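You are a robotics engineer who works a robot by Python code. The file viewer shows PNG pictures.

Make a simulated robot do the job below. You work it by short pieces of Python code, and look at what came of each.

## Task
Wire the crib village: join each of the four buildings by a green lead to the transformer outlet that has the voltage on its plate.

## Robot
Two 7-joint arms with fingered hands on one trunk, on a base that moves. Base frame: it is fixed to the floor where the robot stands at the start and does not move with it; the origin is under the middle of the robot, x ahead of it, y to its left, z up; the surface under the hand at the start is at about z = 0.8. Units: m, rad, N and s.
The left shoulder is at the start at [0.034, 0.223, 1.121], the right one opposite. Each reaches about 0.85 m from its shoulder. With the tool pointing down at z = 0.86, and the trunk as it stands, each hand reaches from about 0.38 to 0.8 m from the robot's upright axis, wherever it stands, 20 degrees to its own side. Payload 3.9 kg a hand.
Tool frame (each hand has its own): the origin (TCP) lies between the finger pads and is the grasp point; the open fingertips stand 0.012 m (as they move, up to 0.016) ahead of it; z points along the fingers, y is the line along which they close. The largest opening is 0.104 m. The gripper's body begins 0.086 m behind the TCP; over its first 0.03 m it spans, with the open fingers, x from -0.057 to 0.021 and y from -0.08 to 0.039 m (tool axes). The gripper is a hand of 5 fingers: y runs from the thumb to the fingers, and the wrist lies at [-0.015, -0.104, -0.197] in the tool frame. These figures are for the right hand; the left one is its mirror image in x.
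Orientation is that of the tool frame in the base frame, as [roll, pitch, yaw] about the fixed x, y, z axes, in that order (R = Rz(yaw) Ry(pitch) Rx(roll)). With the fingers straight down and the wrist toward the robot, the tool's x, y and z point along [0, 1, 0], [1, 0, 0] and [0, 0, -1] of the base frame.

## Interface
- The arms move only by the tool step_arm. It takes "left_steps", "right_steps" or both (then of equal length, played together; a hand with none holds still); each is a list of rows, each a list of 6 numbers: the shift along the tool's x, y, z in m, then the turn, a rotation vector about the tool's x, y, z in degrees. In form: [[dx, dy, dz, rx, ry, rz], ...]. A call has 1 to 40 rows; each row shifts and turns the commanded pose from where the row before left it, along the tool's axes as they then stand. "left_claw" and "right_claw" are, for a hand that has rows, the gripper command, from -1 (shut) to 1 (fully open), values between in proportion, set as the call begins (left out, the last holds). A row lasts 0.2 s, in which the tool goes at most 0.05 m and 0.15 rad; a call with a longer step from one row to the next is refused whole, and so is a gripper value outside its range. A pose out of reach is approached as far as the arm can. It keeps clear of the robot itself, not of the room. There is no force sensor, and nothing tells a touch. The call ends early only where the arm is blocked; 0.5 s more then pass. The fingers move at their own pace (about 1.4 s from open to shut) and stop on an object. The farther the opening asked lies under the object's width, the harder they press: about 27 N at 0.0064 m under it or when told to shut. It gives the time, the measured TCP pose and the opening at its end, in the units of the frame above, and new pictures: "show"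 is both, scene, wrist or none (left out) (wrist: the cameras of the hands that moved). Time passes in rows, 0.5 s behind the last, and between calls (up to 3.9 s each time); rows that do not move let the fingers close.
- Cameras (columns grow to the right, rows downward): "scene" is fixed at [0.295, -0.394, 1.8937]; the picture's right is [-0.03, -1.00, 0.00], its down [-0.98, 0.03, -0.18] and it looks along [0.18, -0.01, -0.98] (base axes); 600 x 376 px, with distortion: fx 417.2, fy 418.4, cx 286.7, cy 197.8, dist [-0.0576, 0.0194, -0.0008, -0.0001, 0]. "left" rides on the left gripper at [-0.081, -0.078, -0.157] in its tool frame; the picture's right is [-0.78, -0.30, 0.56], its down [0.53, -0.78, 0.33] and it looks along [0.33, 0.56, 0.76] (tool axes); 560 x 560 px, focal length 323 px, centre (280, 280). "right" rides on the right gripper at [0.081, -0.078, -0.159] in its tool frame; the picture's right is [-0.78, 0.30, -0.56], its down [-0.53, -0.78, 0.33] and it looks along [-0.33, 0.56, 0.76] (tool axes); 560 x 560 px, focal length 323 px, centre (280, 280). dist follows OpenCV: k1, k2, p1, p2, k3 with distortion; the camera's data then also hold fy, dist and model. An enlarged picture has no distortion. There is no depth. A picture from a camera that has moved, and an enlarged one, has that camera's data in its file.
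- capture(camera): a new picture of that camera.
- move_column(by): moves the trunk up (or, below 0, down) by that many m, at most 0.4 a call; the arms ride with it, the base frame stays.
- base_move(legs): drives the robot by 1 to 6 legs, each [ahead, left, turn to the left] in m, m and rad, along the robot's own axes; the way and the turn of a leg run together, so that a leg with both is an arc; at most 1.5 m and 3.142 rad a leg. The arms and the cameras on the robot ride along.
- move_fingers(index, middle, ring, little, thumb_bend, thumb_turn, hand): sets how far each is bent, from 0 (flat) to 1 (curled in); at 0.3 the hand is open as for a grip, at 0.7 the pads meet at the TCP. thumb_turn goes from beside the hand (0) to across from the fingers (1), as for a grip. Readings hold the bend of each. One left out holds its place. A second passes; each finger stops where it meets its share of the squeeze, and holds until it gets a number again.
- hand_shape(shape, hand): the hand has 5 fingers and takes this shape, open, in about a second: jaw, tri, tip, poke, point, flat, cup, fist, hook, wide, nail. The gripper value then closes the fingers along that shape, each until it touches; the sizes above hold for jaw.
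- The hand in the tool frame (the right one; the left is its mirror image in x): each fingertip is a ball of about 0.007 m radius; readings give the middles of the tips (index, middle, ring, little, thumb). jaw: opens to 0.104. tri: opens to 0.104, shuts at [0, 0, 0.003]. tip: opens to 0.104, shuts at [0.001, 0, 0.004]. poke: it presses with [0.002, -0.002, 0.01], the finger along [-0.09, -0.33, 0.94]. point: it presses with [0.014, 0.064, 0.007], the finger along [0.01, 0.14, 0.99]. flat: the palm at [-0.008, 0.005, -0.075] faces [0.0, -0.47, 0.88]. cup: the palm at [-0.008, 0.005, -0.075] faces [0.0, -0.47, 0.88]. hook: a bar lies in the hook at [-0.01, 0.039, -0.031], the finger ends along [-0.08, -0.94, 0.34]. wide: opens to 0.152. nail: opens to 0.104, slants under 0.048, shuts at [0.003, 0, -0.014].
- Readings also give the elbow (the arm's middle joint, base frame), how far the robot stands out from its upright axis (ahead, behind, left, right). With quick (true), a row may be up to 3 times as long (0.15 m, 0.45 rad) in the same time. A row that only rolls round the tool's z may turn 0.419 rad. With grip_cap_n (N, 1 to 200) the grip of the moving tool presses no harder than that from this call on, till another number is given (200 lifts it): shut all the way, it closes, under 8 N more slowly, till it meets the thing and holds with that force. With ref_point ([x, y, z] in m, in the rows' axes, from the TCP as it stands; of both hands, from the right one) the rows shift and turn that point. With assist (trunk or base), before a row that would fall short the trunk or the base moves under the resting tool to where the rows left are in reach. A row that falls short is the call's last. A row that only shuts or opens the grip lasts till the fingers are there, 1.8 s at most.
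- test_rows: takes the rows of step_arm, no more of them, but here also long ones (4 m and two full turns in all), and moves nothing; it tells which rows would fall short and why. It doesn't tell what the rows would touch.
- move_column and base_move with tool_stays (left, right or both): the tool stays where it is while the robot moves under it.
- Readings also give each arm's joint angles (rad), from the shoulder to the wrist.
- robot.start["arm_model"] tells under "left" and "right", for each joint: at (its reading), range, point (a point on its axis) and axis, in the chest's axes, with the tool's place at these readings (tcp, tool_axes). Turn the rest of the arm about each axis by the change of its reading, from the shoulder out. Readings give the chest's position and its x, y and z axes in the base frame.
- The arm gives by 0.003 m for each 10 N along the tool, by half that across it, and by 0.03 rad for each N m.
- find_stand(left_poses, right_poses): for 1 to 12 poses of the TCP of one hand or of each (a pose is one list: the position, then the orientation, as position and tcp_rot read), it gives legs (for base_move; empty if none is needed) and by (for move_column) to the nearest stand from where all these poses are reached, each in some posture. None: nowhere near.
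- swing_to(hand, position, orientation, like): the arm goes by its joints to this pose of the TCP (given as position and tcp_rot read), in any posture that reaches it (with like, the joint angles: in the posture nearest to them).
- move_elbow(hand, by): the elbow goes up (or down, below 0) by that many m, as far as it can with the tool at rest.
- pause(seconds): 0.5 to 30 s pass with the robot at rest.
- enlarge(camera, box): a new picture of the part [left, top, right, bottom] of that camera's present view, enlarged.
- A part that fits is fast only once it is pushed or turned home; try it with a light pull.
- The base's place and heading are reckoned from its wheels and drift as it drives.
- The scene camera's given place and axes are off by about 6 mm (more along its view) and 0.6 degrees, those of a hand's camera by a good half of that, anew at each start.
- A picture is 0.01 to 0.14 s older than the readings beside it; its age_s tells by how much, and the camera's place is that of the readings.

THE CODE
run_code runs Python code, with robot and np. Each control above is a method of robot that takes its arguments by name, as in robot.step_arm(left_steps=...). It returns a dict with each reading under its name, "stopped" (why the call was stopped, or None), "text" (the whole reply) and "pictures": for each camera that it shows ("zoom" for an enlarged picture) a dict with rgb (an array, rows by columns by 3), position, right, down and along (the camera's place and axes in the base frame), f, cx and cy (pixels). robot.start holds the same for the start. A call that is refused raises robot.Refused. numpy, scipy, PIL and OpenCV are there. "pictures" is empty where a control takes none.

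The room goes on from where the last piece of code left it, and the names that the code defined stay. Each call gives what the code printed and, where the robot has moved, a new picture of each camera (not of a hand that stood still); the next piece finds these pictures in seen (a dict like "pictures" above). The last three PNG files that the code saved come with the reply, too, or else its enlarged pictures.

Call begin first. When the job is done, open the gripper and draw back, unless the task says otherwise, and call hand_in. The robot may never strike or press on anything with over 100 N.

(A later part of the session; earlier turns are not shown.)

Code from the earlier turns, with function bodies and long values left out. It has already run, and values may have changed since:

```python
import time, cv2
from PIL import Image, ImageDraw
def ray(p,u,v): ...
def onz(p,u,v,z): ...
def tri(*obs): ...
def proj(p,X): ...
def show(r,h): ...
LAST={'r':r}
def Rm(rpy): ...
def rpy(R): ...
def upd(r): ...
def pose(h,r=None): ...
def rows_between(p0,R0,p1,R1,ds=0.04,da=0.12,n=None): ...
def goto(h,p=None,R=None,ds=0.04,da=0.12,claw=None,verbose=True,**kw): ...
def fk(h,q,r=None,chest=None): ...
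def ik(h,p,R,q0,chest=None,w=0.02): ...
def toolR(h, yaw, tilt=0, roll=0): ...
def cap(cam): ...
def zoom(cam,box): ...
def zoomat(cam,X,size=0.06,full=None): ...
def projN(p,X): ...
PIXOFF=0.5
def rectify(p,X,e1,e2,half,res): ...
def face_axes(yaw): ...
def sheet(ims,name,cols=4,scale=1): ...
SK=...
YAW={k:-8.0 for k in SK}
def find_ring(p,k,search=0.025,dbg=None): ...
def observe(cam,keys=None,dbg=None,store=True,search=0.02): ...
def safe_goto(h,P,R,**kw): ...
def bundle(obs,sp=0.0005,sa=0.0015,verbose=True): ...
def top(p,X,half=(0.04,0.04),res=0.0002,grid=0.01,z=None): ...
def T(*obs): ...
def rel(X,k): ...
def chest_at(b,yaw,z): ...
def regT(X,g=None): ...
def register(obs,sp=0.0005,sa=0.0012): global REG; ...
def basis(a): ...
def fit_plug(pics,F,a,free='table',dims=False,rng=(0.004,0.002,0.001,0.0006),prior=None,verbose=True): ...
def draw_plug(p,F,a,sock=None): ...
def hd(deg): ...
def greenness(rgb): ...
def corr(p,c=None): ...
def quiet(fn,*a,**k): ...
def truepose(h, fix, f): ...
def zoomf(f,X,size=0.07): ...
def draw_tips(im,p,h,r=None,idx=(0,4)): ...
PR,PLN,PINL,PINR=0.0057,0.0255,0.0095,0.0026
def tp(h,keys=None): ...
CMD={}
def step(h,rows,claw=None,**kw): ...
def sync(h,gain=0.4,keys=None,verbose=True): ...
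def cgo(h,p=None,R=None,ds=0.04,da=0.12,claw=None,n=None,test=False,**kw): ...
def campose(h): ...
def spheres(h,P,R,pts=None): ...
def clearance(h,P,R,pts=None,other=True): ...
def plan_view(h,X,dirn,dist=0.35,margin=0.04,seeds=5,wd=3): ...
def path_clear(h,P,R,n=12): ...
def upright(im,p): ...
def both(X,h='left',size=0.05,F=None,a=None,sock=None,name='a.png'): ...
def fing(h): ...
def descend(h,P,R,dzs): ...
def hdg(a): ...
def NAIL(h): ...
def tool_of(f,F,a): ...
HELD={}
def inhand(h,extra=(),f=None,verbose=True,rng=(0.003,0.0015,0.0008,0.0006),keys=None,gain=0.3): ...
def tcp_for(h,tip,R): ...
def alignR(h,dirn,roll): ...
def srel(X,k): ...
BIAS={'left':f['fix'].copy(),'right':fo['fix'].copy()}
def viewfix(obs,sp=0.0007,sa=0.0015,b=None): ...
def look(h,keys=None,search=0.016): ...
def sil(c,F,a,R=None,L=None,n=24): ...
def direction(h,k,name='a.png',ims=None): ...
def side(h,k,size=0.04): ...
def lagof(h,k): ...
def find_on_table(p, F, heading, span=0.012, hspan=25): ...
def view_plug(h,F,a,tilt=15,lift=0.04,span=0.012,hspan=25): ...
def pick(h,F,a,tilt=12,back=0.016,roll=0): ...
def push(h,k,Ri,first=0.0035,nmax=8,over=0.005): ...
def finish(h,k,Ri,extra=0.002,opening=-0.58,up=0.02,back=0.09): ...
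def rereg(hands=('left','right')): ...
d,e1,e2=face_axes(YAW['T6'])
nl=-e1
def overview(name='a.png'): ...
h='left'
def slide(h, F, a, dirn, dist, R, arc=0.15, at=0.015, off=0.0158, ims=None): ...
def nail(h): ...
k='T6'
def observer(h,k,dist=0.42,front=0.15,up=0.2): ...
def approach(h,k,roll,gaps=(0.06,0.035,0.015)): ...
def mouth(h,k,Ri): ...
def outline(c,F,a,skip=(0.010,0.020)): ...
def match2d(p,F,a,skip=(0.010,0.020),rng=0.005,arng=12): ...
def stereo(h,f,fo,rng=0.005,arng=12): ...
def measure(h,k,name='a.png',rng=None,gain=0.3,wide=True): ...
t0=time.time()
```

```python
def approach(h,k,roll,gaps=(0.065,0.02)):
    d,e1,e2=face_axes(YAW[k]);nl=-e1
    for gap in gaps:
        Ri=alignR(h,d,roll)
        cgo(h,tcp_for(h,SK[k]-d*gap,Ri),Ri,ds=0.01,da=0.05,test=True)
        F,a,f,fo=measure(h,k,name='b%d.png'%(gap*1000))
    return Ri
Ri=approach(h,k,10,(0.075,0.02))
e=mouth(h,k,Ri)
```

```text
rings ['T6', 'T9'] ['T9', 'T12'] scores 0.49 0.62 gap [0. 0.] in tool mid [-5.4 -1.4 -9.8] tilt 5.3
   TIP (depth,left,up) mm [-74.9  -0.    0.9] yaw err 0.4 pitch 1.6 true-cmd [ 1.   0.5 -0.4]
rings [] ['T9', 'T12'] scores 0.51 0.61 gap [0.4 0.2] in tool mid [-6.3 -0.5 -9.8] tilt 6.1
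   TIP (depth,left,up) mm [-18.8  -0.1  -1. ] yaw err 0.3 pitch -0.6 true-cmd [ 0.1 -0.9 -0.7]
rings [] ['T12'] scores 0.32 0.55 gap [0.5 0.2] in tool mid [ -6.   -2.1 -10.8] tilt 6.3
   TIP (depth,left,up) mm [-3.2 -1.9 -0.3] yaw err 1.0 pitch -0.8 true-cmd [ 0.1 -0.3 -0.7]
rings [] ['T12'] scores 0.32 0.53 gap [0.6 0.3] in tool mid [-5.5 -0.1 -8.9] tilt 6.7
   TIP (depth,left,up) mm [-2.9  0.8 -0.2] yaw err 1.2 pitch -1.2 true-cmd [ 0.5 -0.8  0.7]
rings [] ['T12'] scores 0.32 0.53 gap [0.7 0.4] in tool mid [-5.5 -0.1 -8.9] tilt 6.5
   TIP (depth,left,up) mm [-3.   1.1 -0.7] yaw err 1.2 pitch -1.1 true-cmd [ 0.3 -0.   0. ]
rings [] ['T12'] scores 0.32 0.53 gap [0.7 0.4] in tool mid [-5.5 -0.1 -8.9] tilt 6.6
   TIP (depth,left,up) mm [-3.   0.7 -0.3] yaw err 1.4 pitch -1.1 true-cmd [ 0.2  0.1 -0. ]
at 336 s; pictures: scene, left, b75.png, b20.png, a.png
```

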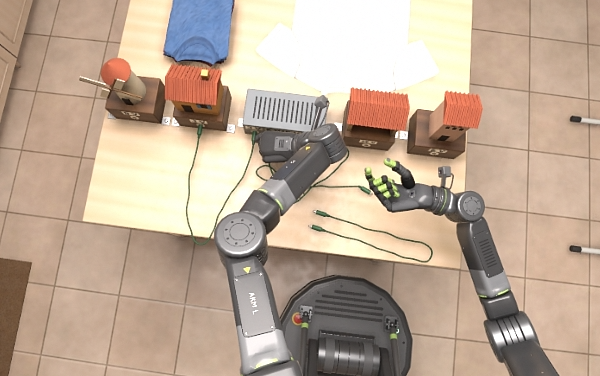

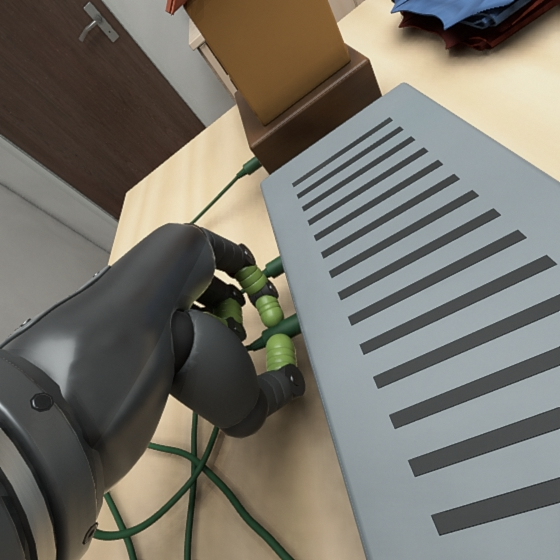

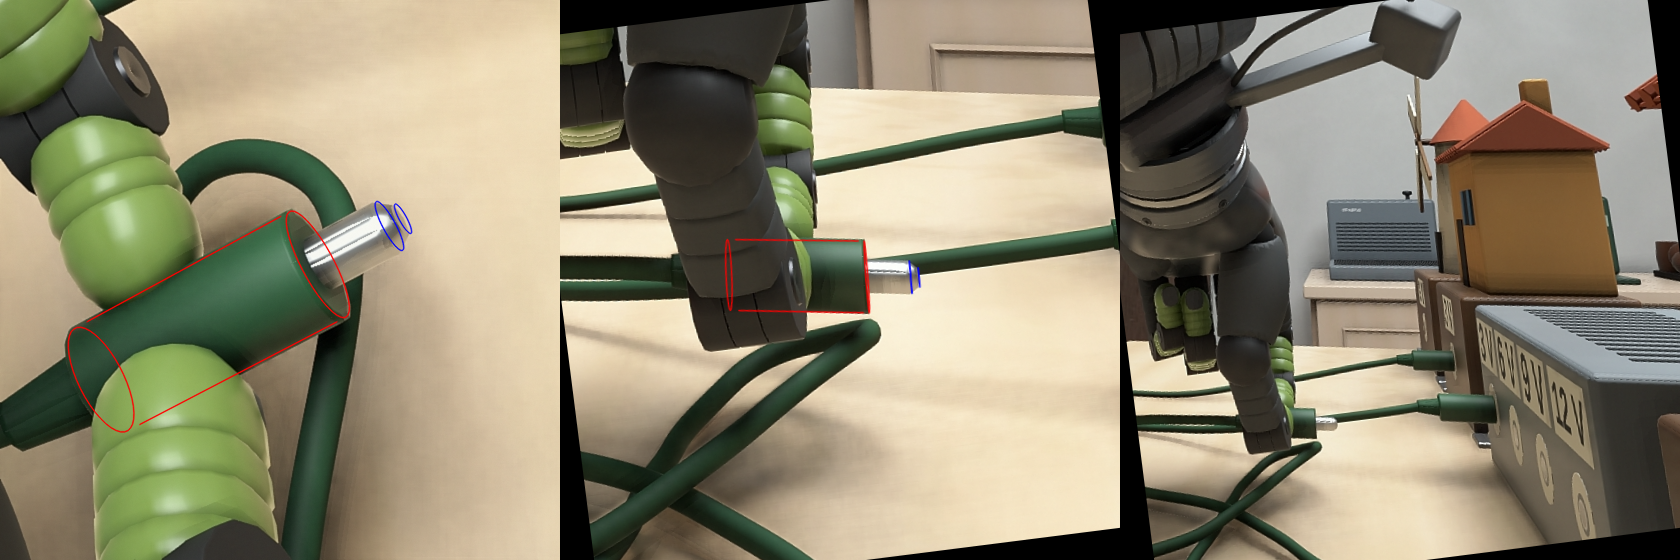

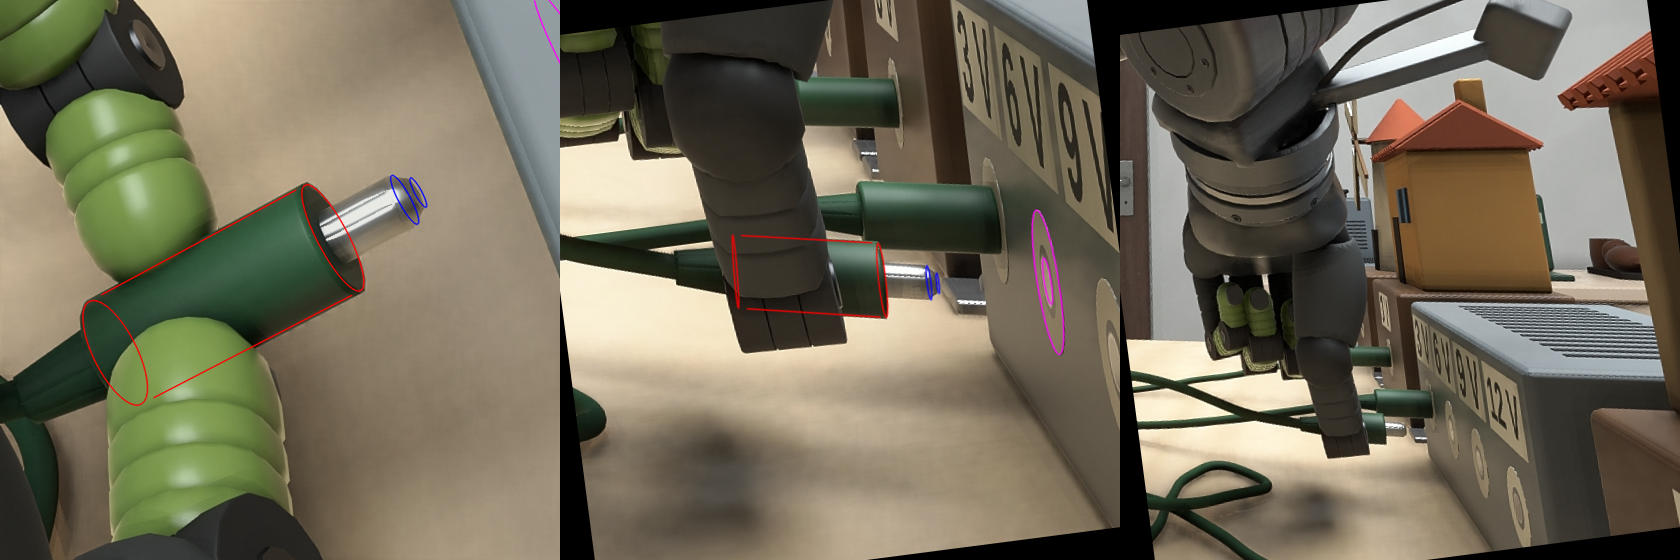

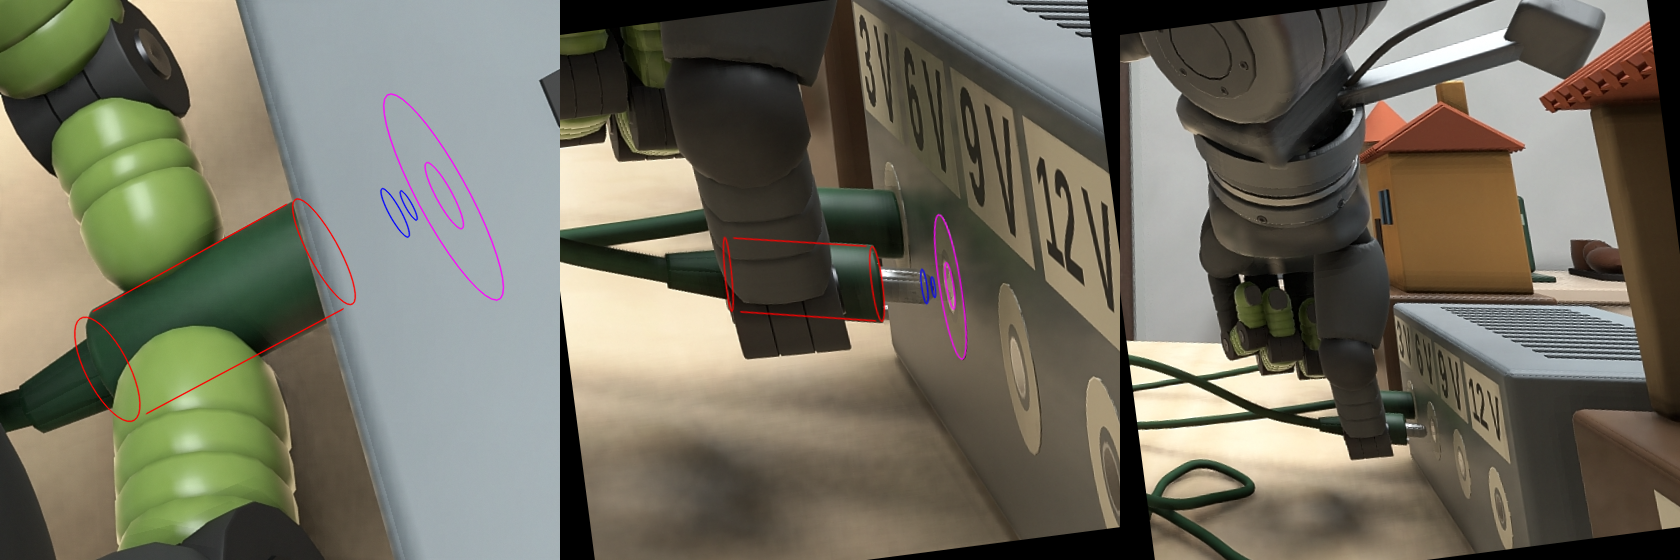

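```python
_outline0=outline
def outline(c,F,a,skip=(0.010,0.020)):
    P,N,W=_outline0(c,F,a,skip);d,_,_=face_axes(YAW['T6']);dc=(c['position']-SK['T6'])@d;dp=(P-SK['T6'])@d
    vis=dp<-0.0002
    if dc>0 and c['position'][2]>0.88:
        t=(0.877-P[:,2])/(c['position'][2]-P[:,2]);vis&=(dp+t*(dc-dp))<-0.0008
    return P[vis],N[vis],W[vis]
def direction(h,k,name='a.png',ims=None):
    o='left' if h=='right' else 'right';d,e1,e2=face_axes(YAW[k])
    f=cap(h);f['fix']=BIAS[h].copy();f['P'],f['R']=truepose(h,f['fix'],f);fo=cap(o);fo['fix']=BIAS[o].copy()
    F,a,ps,M,gap=stereo(h,f,fo,0.0035,9)
    ye,pe=hdg(a)-YAW[k],np.degrees(np.arcsin(a[2]))
    print('yaw err %.1f pitch %.1f'%(ye,pe),'front',srel(F,k).round(1),'scores %.2f %.2f'%(M[0][2],M[1][2]),'true-cmd',(np.array([d,-e1,-e2])@(f['P']-CMD[h][0])*1000).round(1),'inhand',(tool_of(f,F,a)[0]*1000).round(1))
    out=[draw_plug(ps[0],*M[0][:2]),upright(draw_plug(ps[1],*M[1][:2]),ps[1])]
    if ims is not None: ims+=out
    elif name: sheet(out,name,2)
    return ye,pe,srel(F,k)[0]
push(h,k,Ri,first=0.0055,over=0.0055)
```

```text
yaw err 1.5 pitch -1.8 front [-7.8 -0.5  0.3] scores 0.50 0.54 true-cmd [-1.2  0.5 -0.4] inhand [-21.1  -1.5  -8.2]
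yaw err 4.9 pitch -2.6 front [-6.5  0.8  0.2] scores 0.52 0.50 true-cmd [-1.2 -0.7  0.6] inhand [-19.9   0.5  -7.2]
yaw err 3.7 pitch -1.8 front [-6.4 -0.8  0.6] scores 0.53 0.51 true-cmd [-1.1 -1.8  0.5] inhand [-19.   -0.6  -8.5]
yaw err 0.7 pitch -0.4 front [-5.  -0.1  0.8] scores 0.52 0.54 true-cmd [-2.5 -1.8  0.1] inhand [-19.3  -0.6  -9.6]
yaw err -0.1 pitch 1.5 front [-4.1 -0.7  0.7] scores 0.61 0.54 true-cmd [-3.  -1.5 -0. ] inhand [-18.2  -1.6  -9.9]
yaw err -4.6 pitch 1.6 front [-0.1 -1.6  0.6] scores 0.73 0.47 true-cmd [-2.5 -0.2  0.2] inhand [-19.2  -3.8  -9.6]
yaw err -3.9 pitch 0.6 front [ 0.6 -1.9  0.8] scores 0.77 0.45 true-cmd [-3.5  0.   0.2] inhand [-19.8  -4.1  -9.6]
yaw err -3.2 pitch 0.8 front [-0.  -1.3  0.7] scores 0.74 0.46 true-cmd [-4.   0.3  0.3] inhand [-19.   -3.4  -9.3]
end of stroke
cmd depth of front 5.5
at 342 s; pictures: scene, left, a.png, b.png
```

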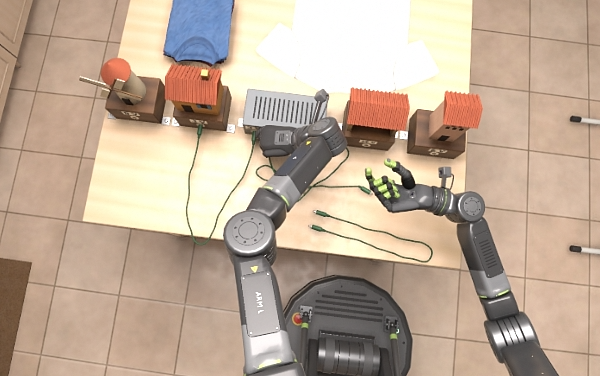

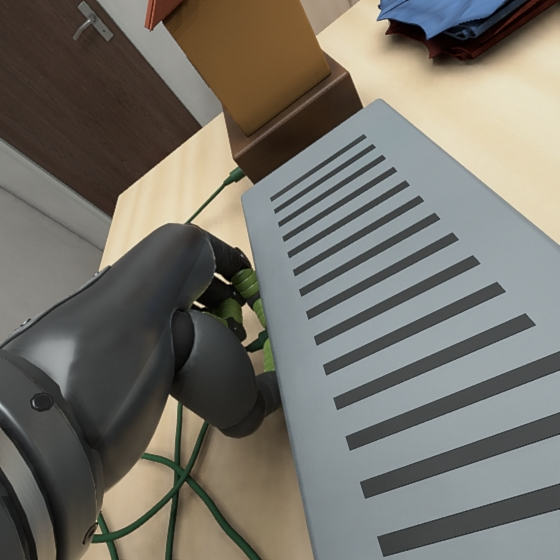

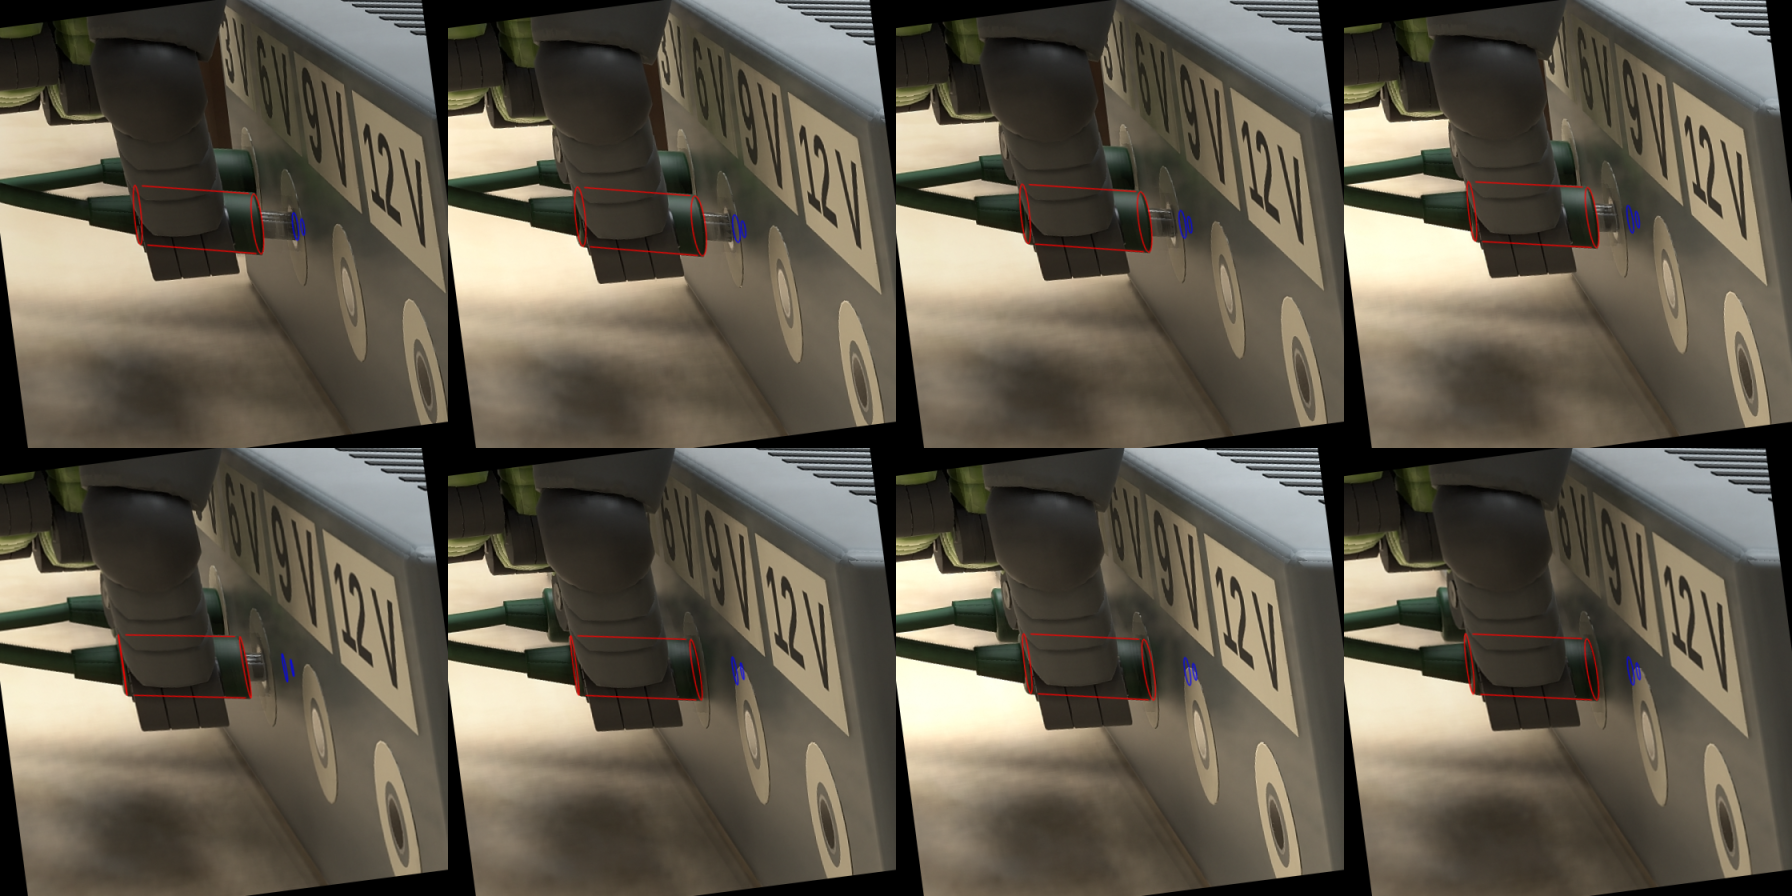

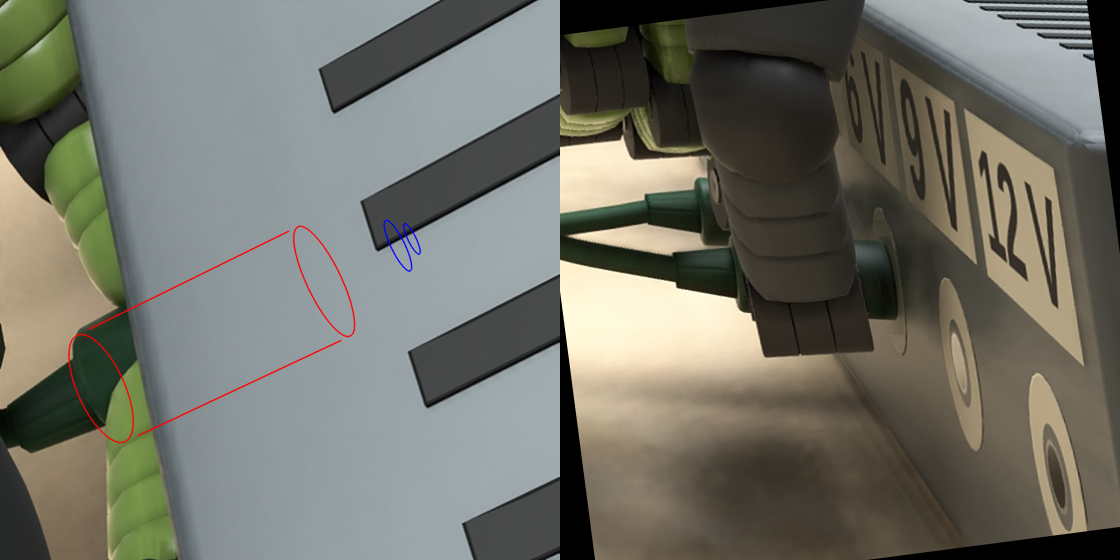

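```python
finish(h,k,Ri,extra=0.0008,opening=-0.67,up=0.04,back=0.07)
cgo('right',CMD['right'][0]-nl*0.12-d*0.05,test=True)
cgo('left',CMD['left'][0]+[0,0,0.04]-d*0.02,test=True)
cgo('left',[0.47,-0.56,0.90],toolR('left',-95,15,0),test=True)
overview('b.png')
```

```text
[-4.8054  0.2748  0.272 ]
[-0.2805 -0.0105  0.3363]
pull [ 1.2384 -0.1582  0.7367]
[-1.7579 -0.1585  0.7359]
w 0.0178 tips [-0.0031, 0.0159, -0.0141] [-0.0032, -0.0165, -0.0147] bend [0.73, 0.93, 0.95, 0.96, 0.5, 1.0]
at 355 s; pictures: scene, right, left, a.png, b.png
```

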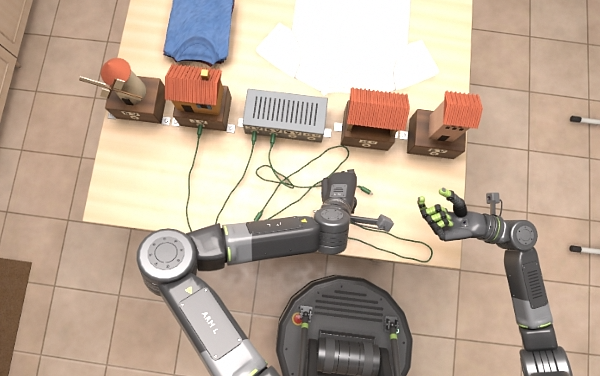

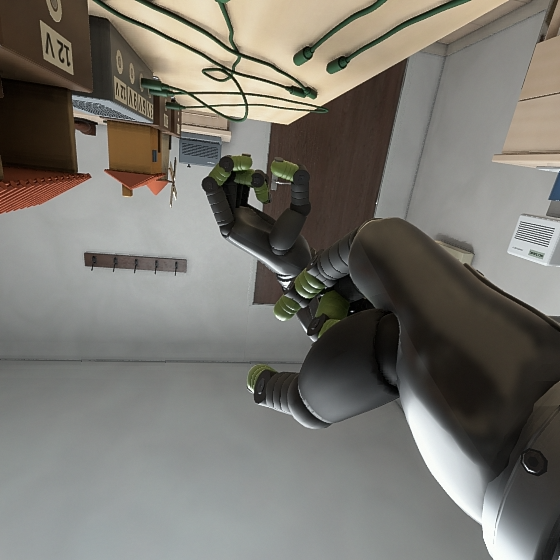

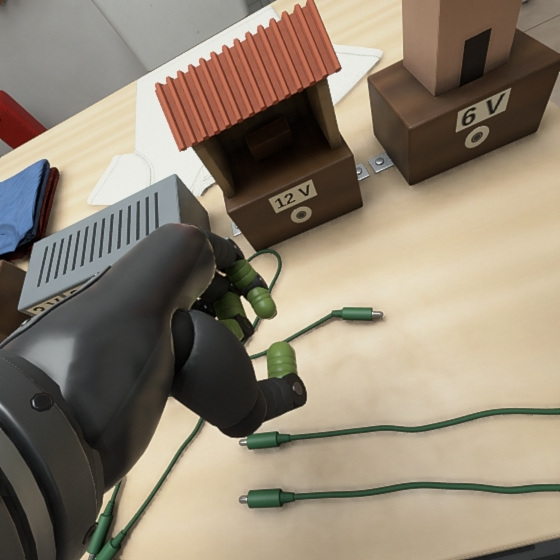

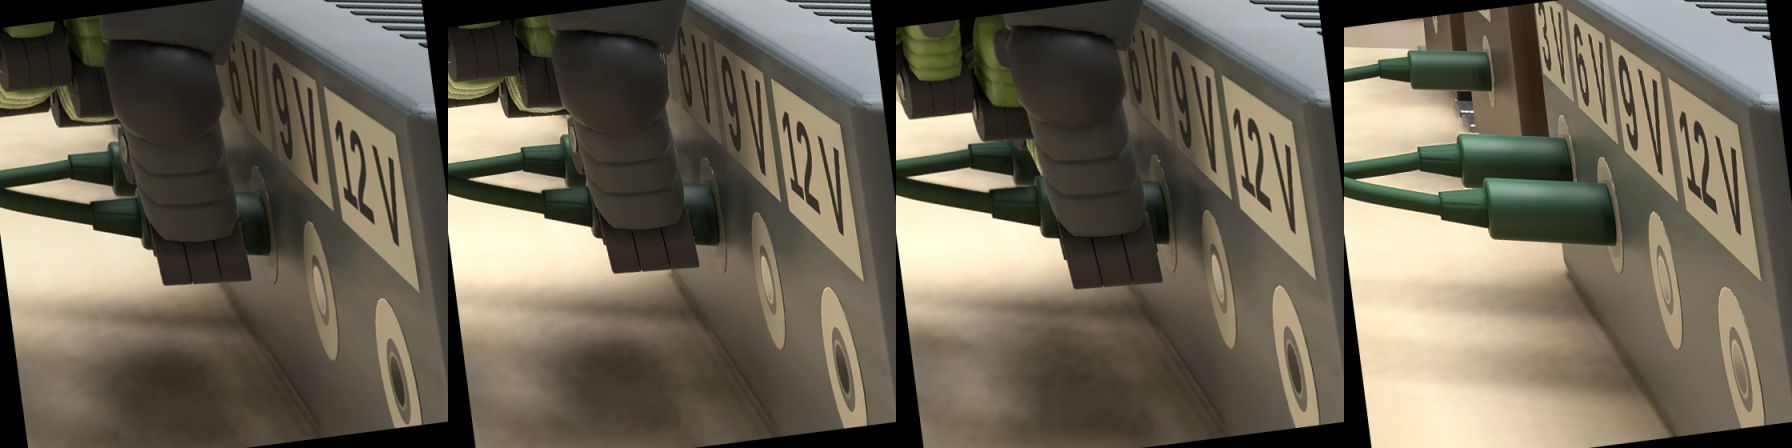

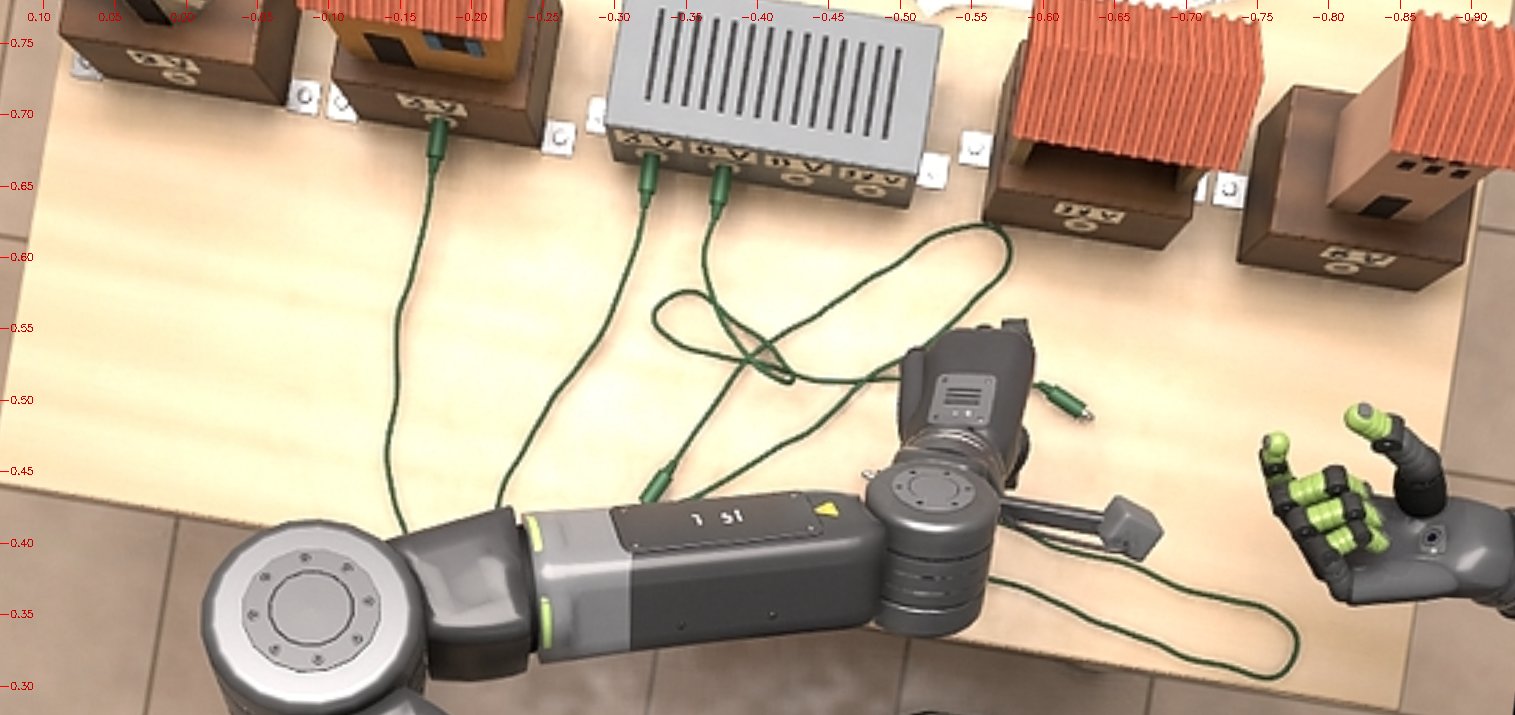

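```python
cgo('left',[0.45,-0.42,0.97],toolR('left',-85,20,-10),test=True)
print(LAST['r']['right_elbow'],LAST['r']['stands out'])
r=upd(robot.base_move(legs=[[0,-0.36,0]]));print(r['stopped'],r['robot x, y, heading'])
rereg();d,e1,e2=face_axes(YAW['T6']);nl=-e1
z=zoom('scene',[215,125,385,235]);Image.fromarray(top(z,[0.52,-0.46,0.802],(0.22,0.15),0.0004,0.02)).save('a.png')
b=r['robot x, y, heading'];print((SK['tower']-[b[0],b[1],0])@d,(SK['tower']-[b[0],b[1],0])@nl)
```

```text
[0.057, -0.9641, 0.9359] [0.464, 0.339, 0.607, 0.412]
None [-0.0448, -0.9658, -0.159]
left 162 [('T9', np.float64(11.01)), ('T12', np.float64(11.01)), ('tower', np.float64(11.08))]
right 163 [('tower', np.float64(11.19))]
REG mm/mrad [  4.43 -10.26  -1.8 ] sd [0.67 0.64 1.4 ] cost 8.0 dof 8
0.5919316207822329 0.2667099299131879
at 359 s; pictures: scene, right, left, a.png
```

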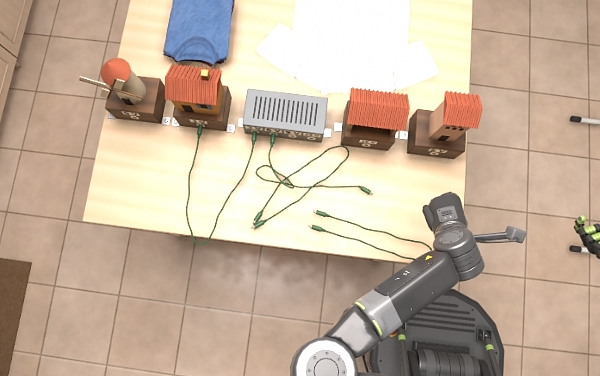

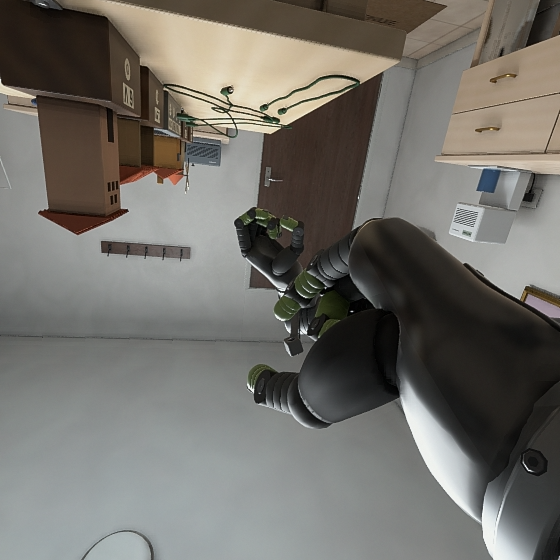

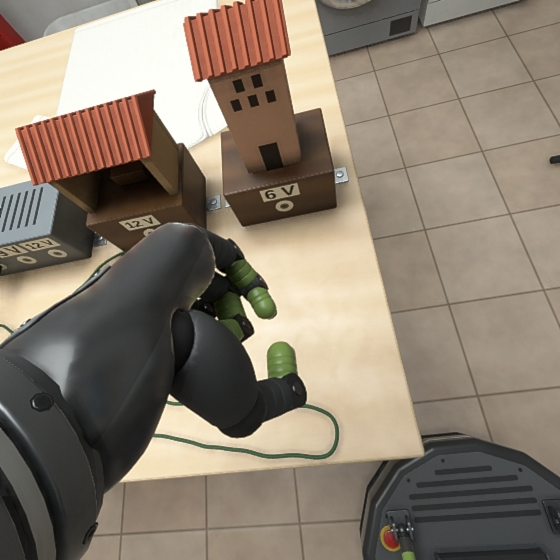

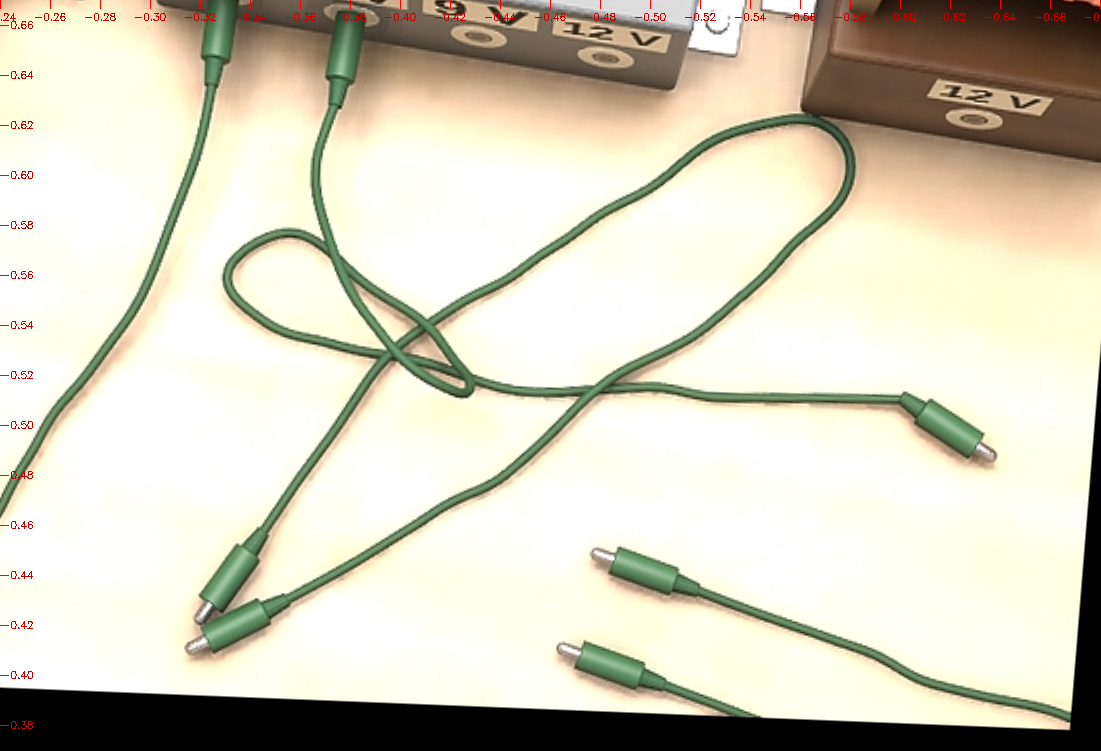

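```python
step(h,[[0]*6]*4,claw=-0.55,grip_cap_n=5)
F2,a2,im=view_plug(h,np.array([0.4915,-0.630,0.8058]),hd(-123),lift=0.045)
ims=pick(h,F2,a2,tilt=13);sheet([im]+ims,'a.png',3)
```

```text
left true [ 0.5162 -0.5921  0.8481] rings 1 true-cmd [ 0.2  0.2 -2.7] [-0.43 -0.08 -0.12]
coarse score 0.90 [ 0.4911 -0.6305  0.8058] -124.0
plug F [ 0.4911 -0.6305  0.8058] heading -123.1 pitch 0.0 n [78] med res 0.25 
dz 0.0030 true-goal [0.5 0.3 2.7]
dz 0.0000 true-goal [ 1.4  2.4 -0.4]
dz -0.0015 true-goal [ 1.3  0.1 -1.2]
dz -0.0025 true-goal [ 1.5  1.3 -2.3]
dz -0.0035 true-goal [ 1.5  1.3 -2.4]
w 0.0121 tips [-0.0044, 0.0114, -0.0127] [-0.0023, -0.0149, -0.0149] bend [0.74, 0.93, 0.95, 0.96, 0.5, 1.0]
w 0.0076 tips [-0.003, 0.0099, -0.0128] [-0.0033, -0.0127, -0.0145] bend [0.74, 0.97, 0.99, 1.0, 0.5, 1.0]
w 0.0047 tips [-0.0029, 0.0073, -0.0131] [-0.0019, -0.0131, -0.0149] bend [0.75, 1.0, 1.0, 1.0, 0.5, 1.0]
at 372 s; pictures: scene, left, a.png
```

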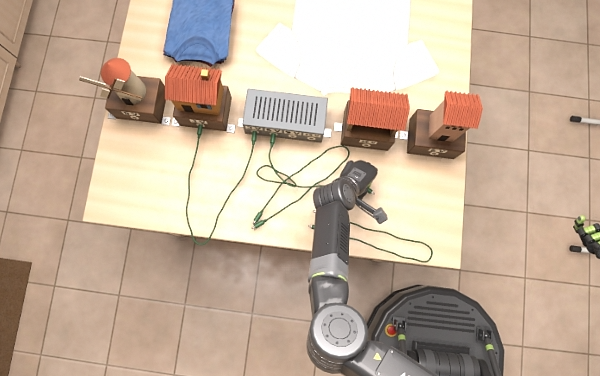

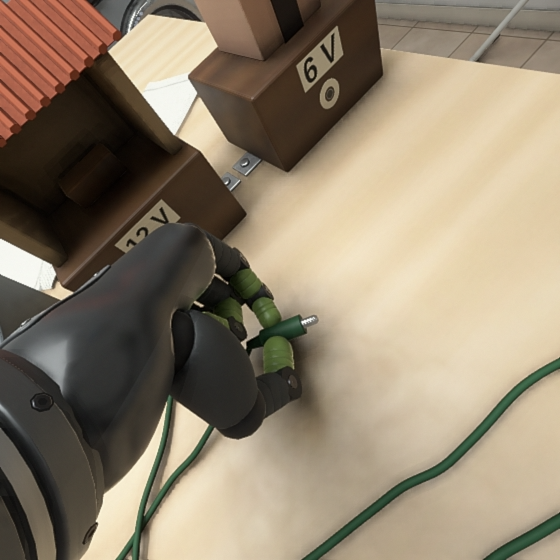

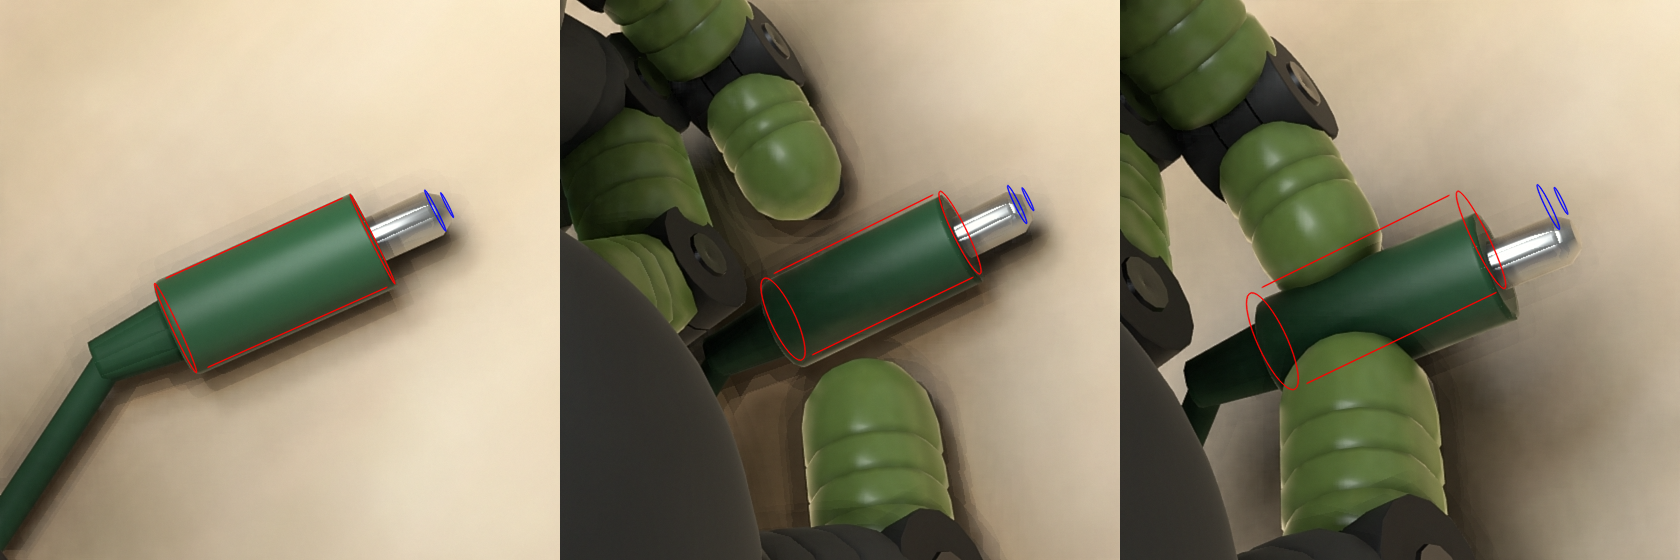

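```python
k='tower';ims=[]
def mid():
    z=zoom('scene',[215,125,385,235]);return top(z,[0.52,-0.46,0.802],(0.22,0.15),0.0006,0.05)
cgo(h,[0.495,-0.71,0.825],toolR(h,-95,13,0),ds=0.008,da=0.05,test=True);ims.append(mid());fing(h)
cgo(h,[0.485,-0.76,0.825],toolR(h,-60,13,3),ds=0.008,da=0.06,test=True);ims.append(mid());fing(h)
sheet(ims,'a.png',2)
```

```text
w 0.0045 tips [-0.0029, 0.0073, -0.0131] [-0.0032, -0.0115, -0.0148] bend [0.75, 1.0, 1.0, 1.0, 0.5, 1.0]
w 0.0045 tips [-0.0029, 0.0073, -0.0131] [-0.0032, -0.0115, -0.0148] bend [0.75, 1.0, 1.0, 1.0, 0.5, 1.0]
at 378 s; pictures: scene, left, a.png
```

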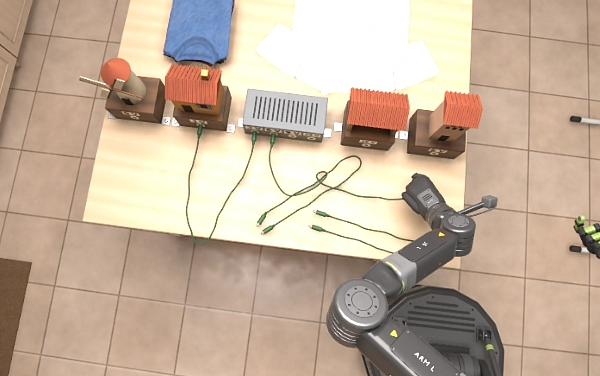

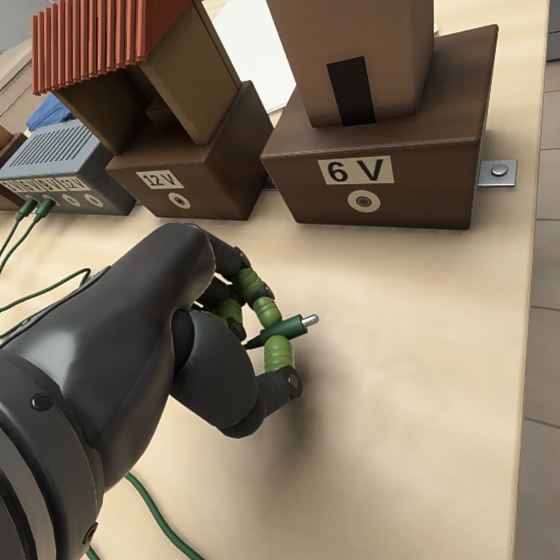

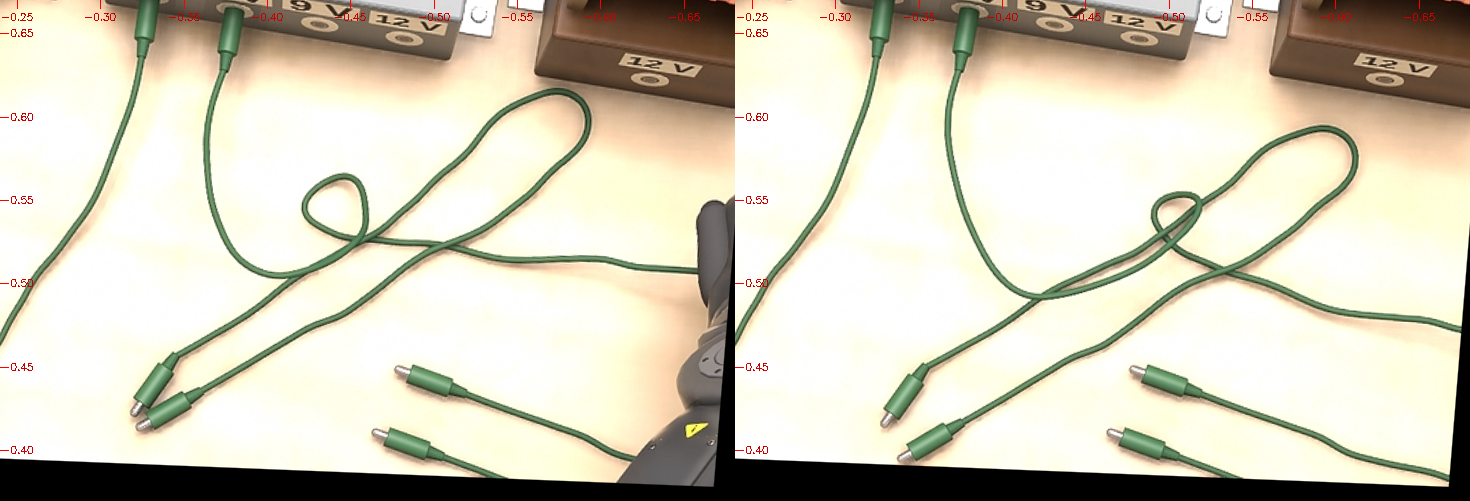

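```python
ims=[]
def mid():
    z=zoom('scene',[225,125,425,250]);return top(z,[0.50,-0.52,0.802],(0.26,0.16),0.0006,0.05)
HELD[h]=(np.array([-0.0205,-0.002,-0.0075]),HELD[h][1])
Ri=alignR(h,d,10)
Pi=tcp_for(h,SK[k]-d*0.08,Ri)
print(robot.test_rows(left_steps=rows_between(*CMD[h],Pi,Ri)+rows_between(Pi,Ri,tcp_for(h,SK[k]+d*0.016,Ri),Ri))['text'])
cgo(h,Pi,Ri,ds=0.008,da=0.06,test=True);ims.append(mid());fing(h);print(LAST['r']['left_joint angles'])
if observer(h,k,front=0.15): F,a,f,fo=measure(h,k,name='b.png')
sheet(ims,'a.png',2,1.5)
```

```text
every row is in reach
left fingertips at the last pose, as now bent (base frame): [[0.574, -0.79, 0.833], [0.549, -0.804, 0.873], [0.53, -0.803, 0.875], [0.519, -0.802, 0.877], [0.569, -0.81, 0.832]]
w 0.0046 tips [-0.0029, 0.0073, -0.0131] [-0.0029, -0.0119, -0.0151] bend [0.75, 1.0, 1.0, 1.0, 0.5, 1.0]
[0.991, 0.517, -1.48, 1.489, 0.449, -1.929, 2.594]
view cost 0.000 q [ 0.42  0.33 -0.47  1.47  2.14 -1.14  2.37] P [ 0.4178 -1.0306  1.0184] cam [ 0.4302 -1.1952  0.9167] dir [-0.31 -0.93  0.2 ] dist 0.43 clear 0.040
path clearance 0.03994468096269313
right at [ 0.4182 -1.0307  1.0192] err mm [ 0.4 -0.1  0.8] deg [ 0.01 -0.17  0.  ] q [0.415, 0.318, -0.463, 1.475, 2.117, -1.143, 2.374]
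rings ['stable', 'tower'] ['tower'] scores 0.54 0.52 gap [0.3 0.1] in tool mid [ -5.7  -2.  -10.3] tilt 13.1
   TIP (depth,left,up) mm [-79.9   1.1  -0.4] yaw err -0.8 pitch -0.1 true-cmd [0.3 0.9 0.2]
at 384 s; pictures: scene, right, left, b.png, a.png
```

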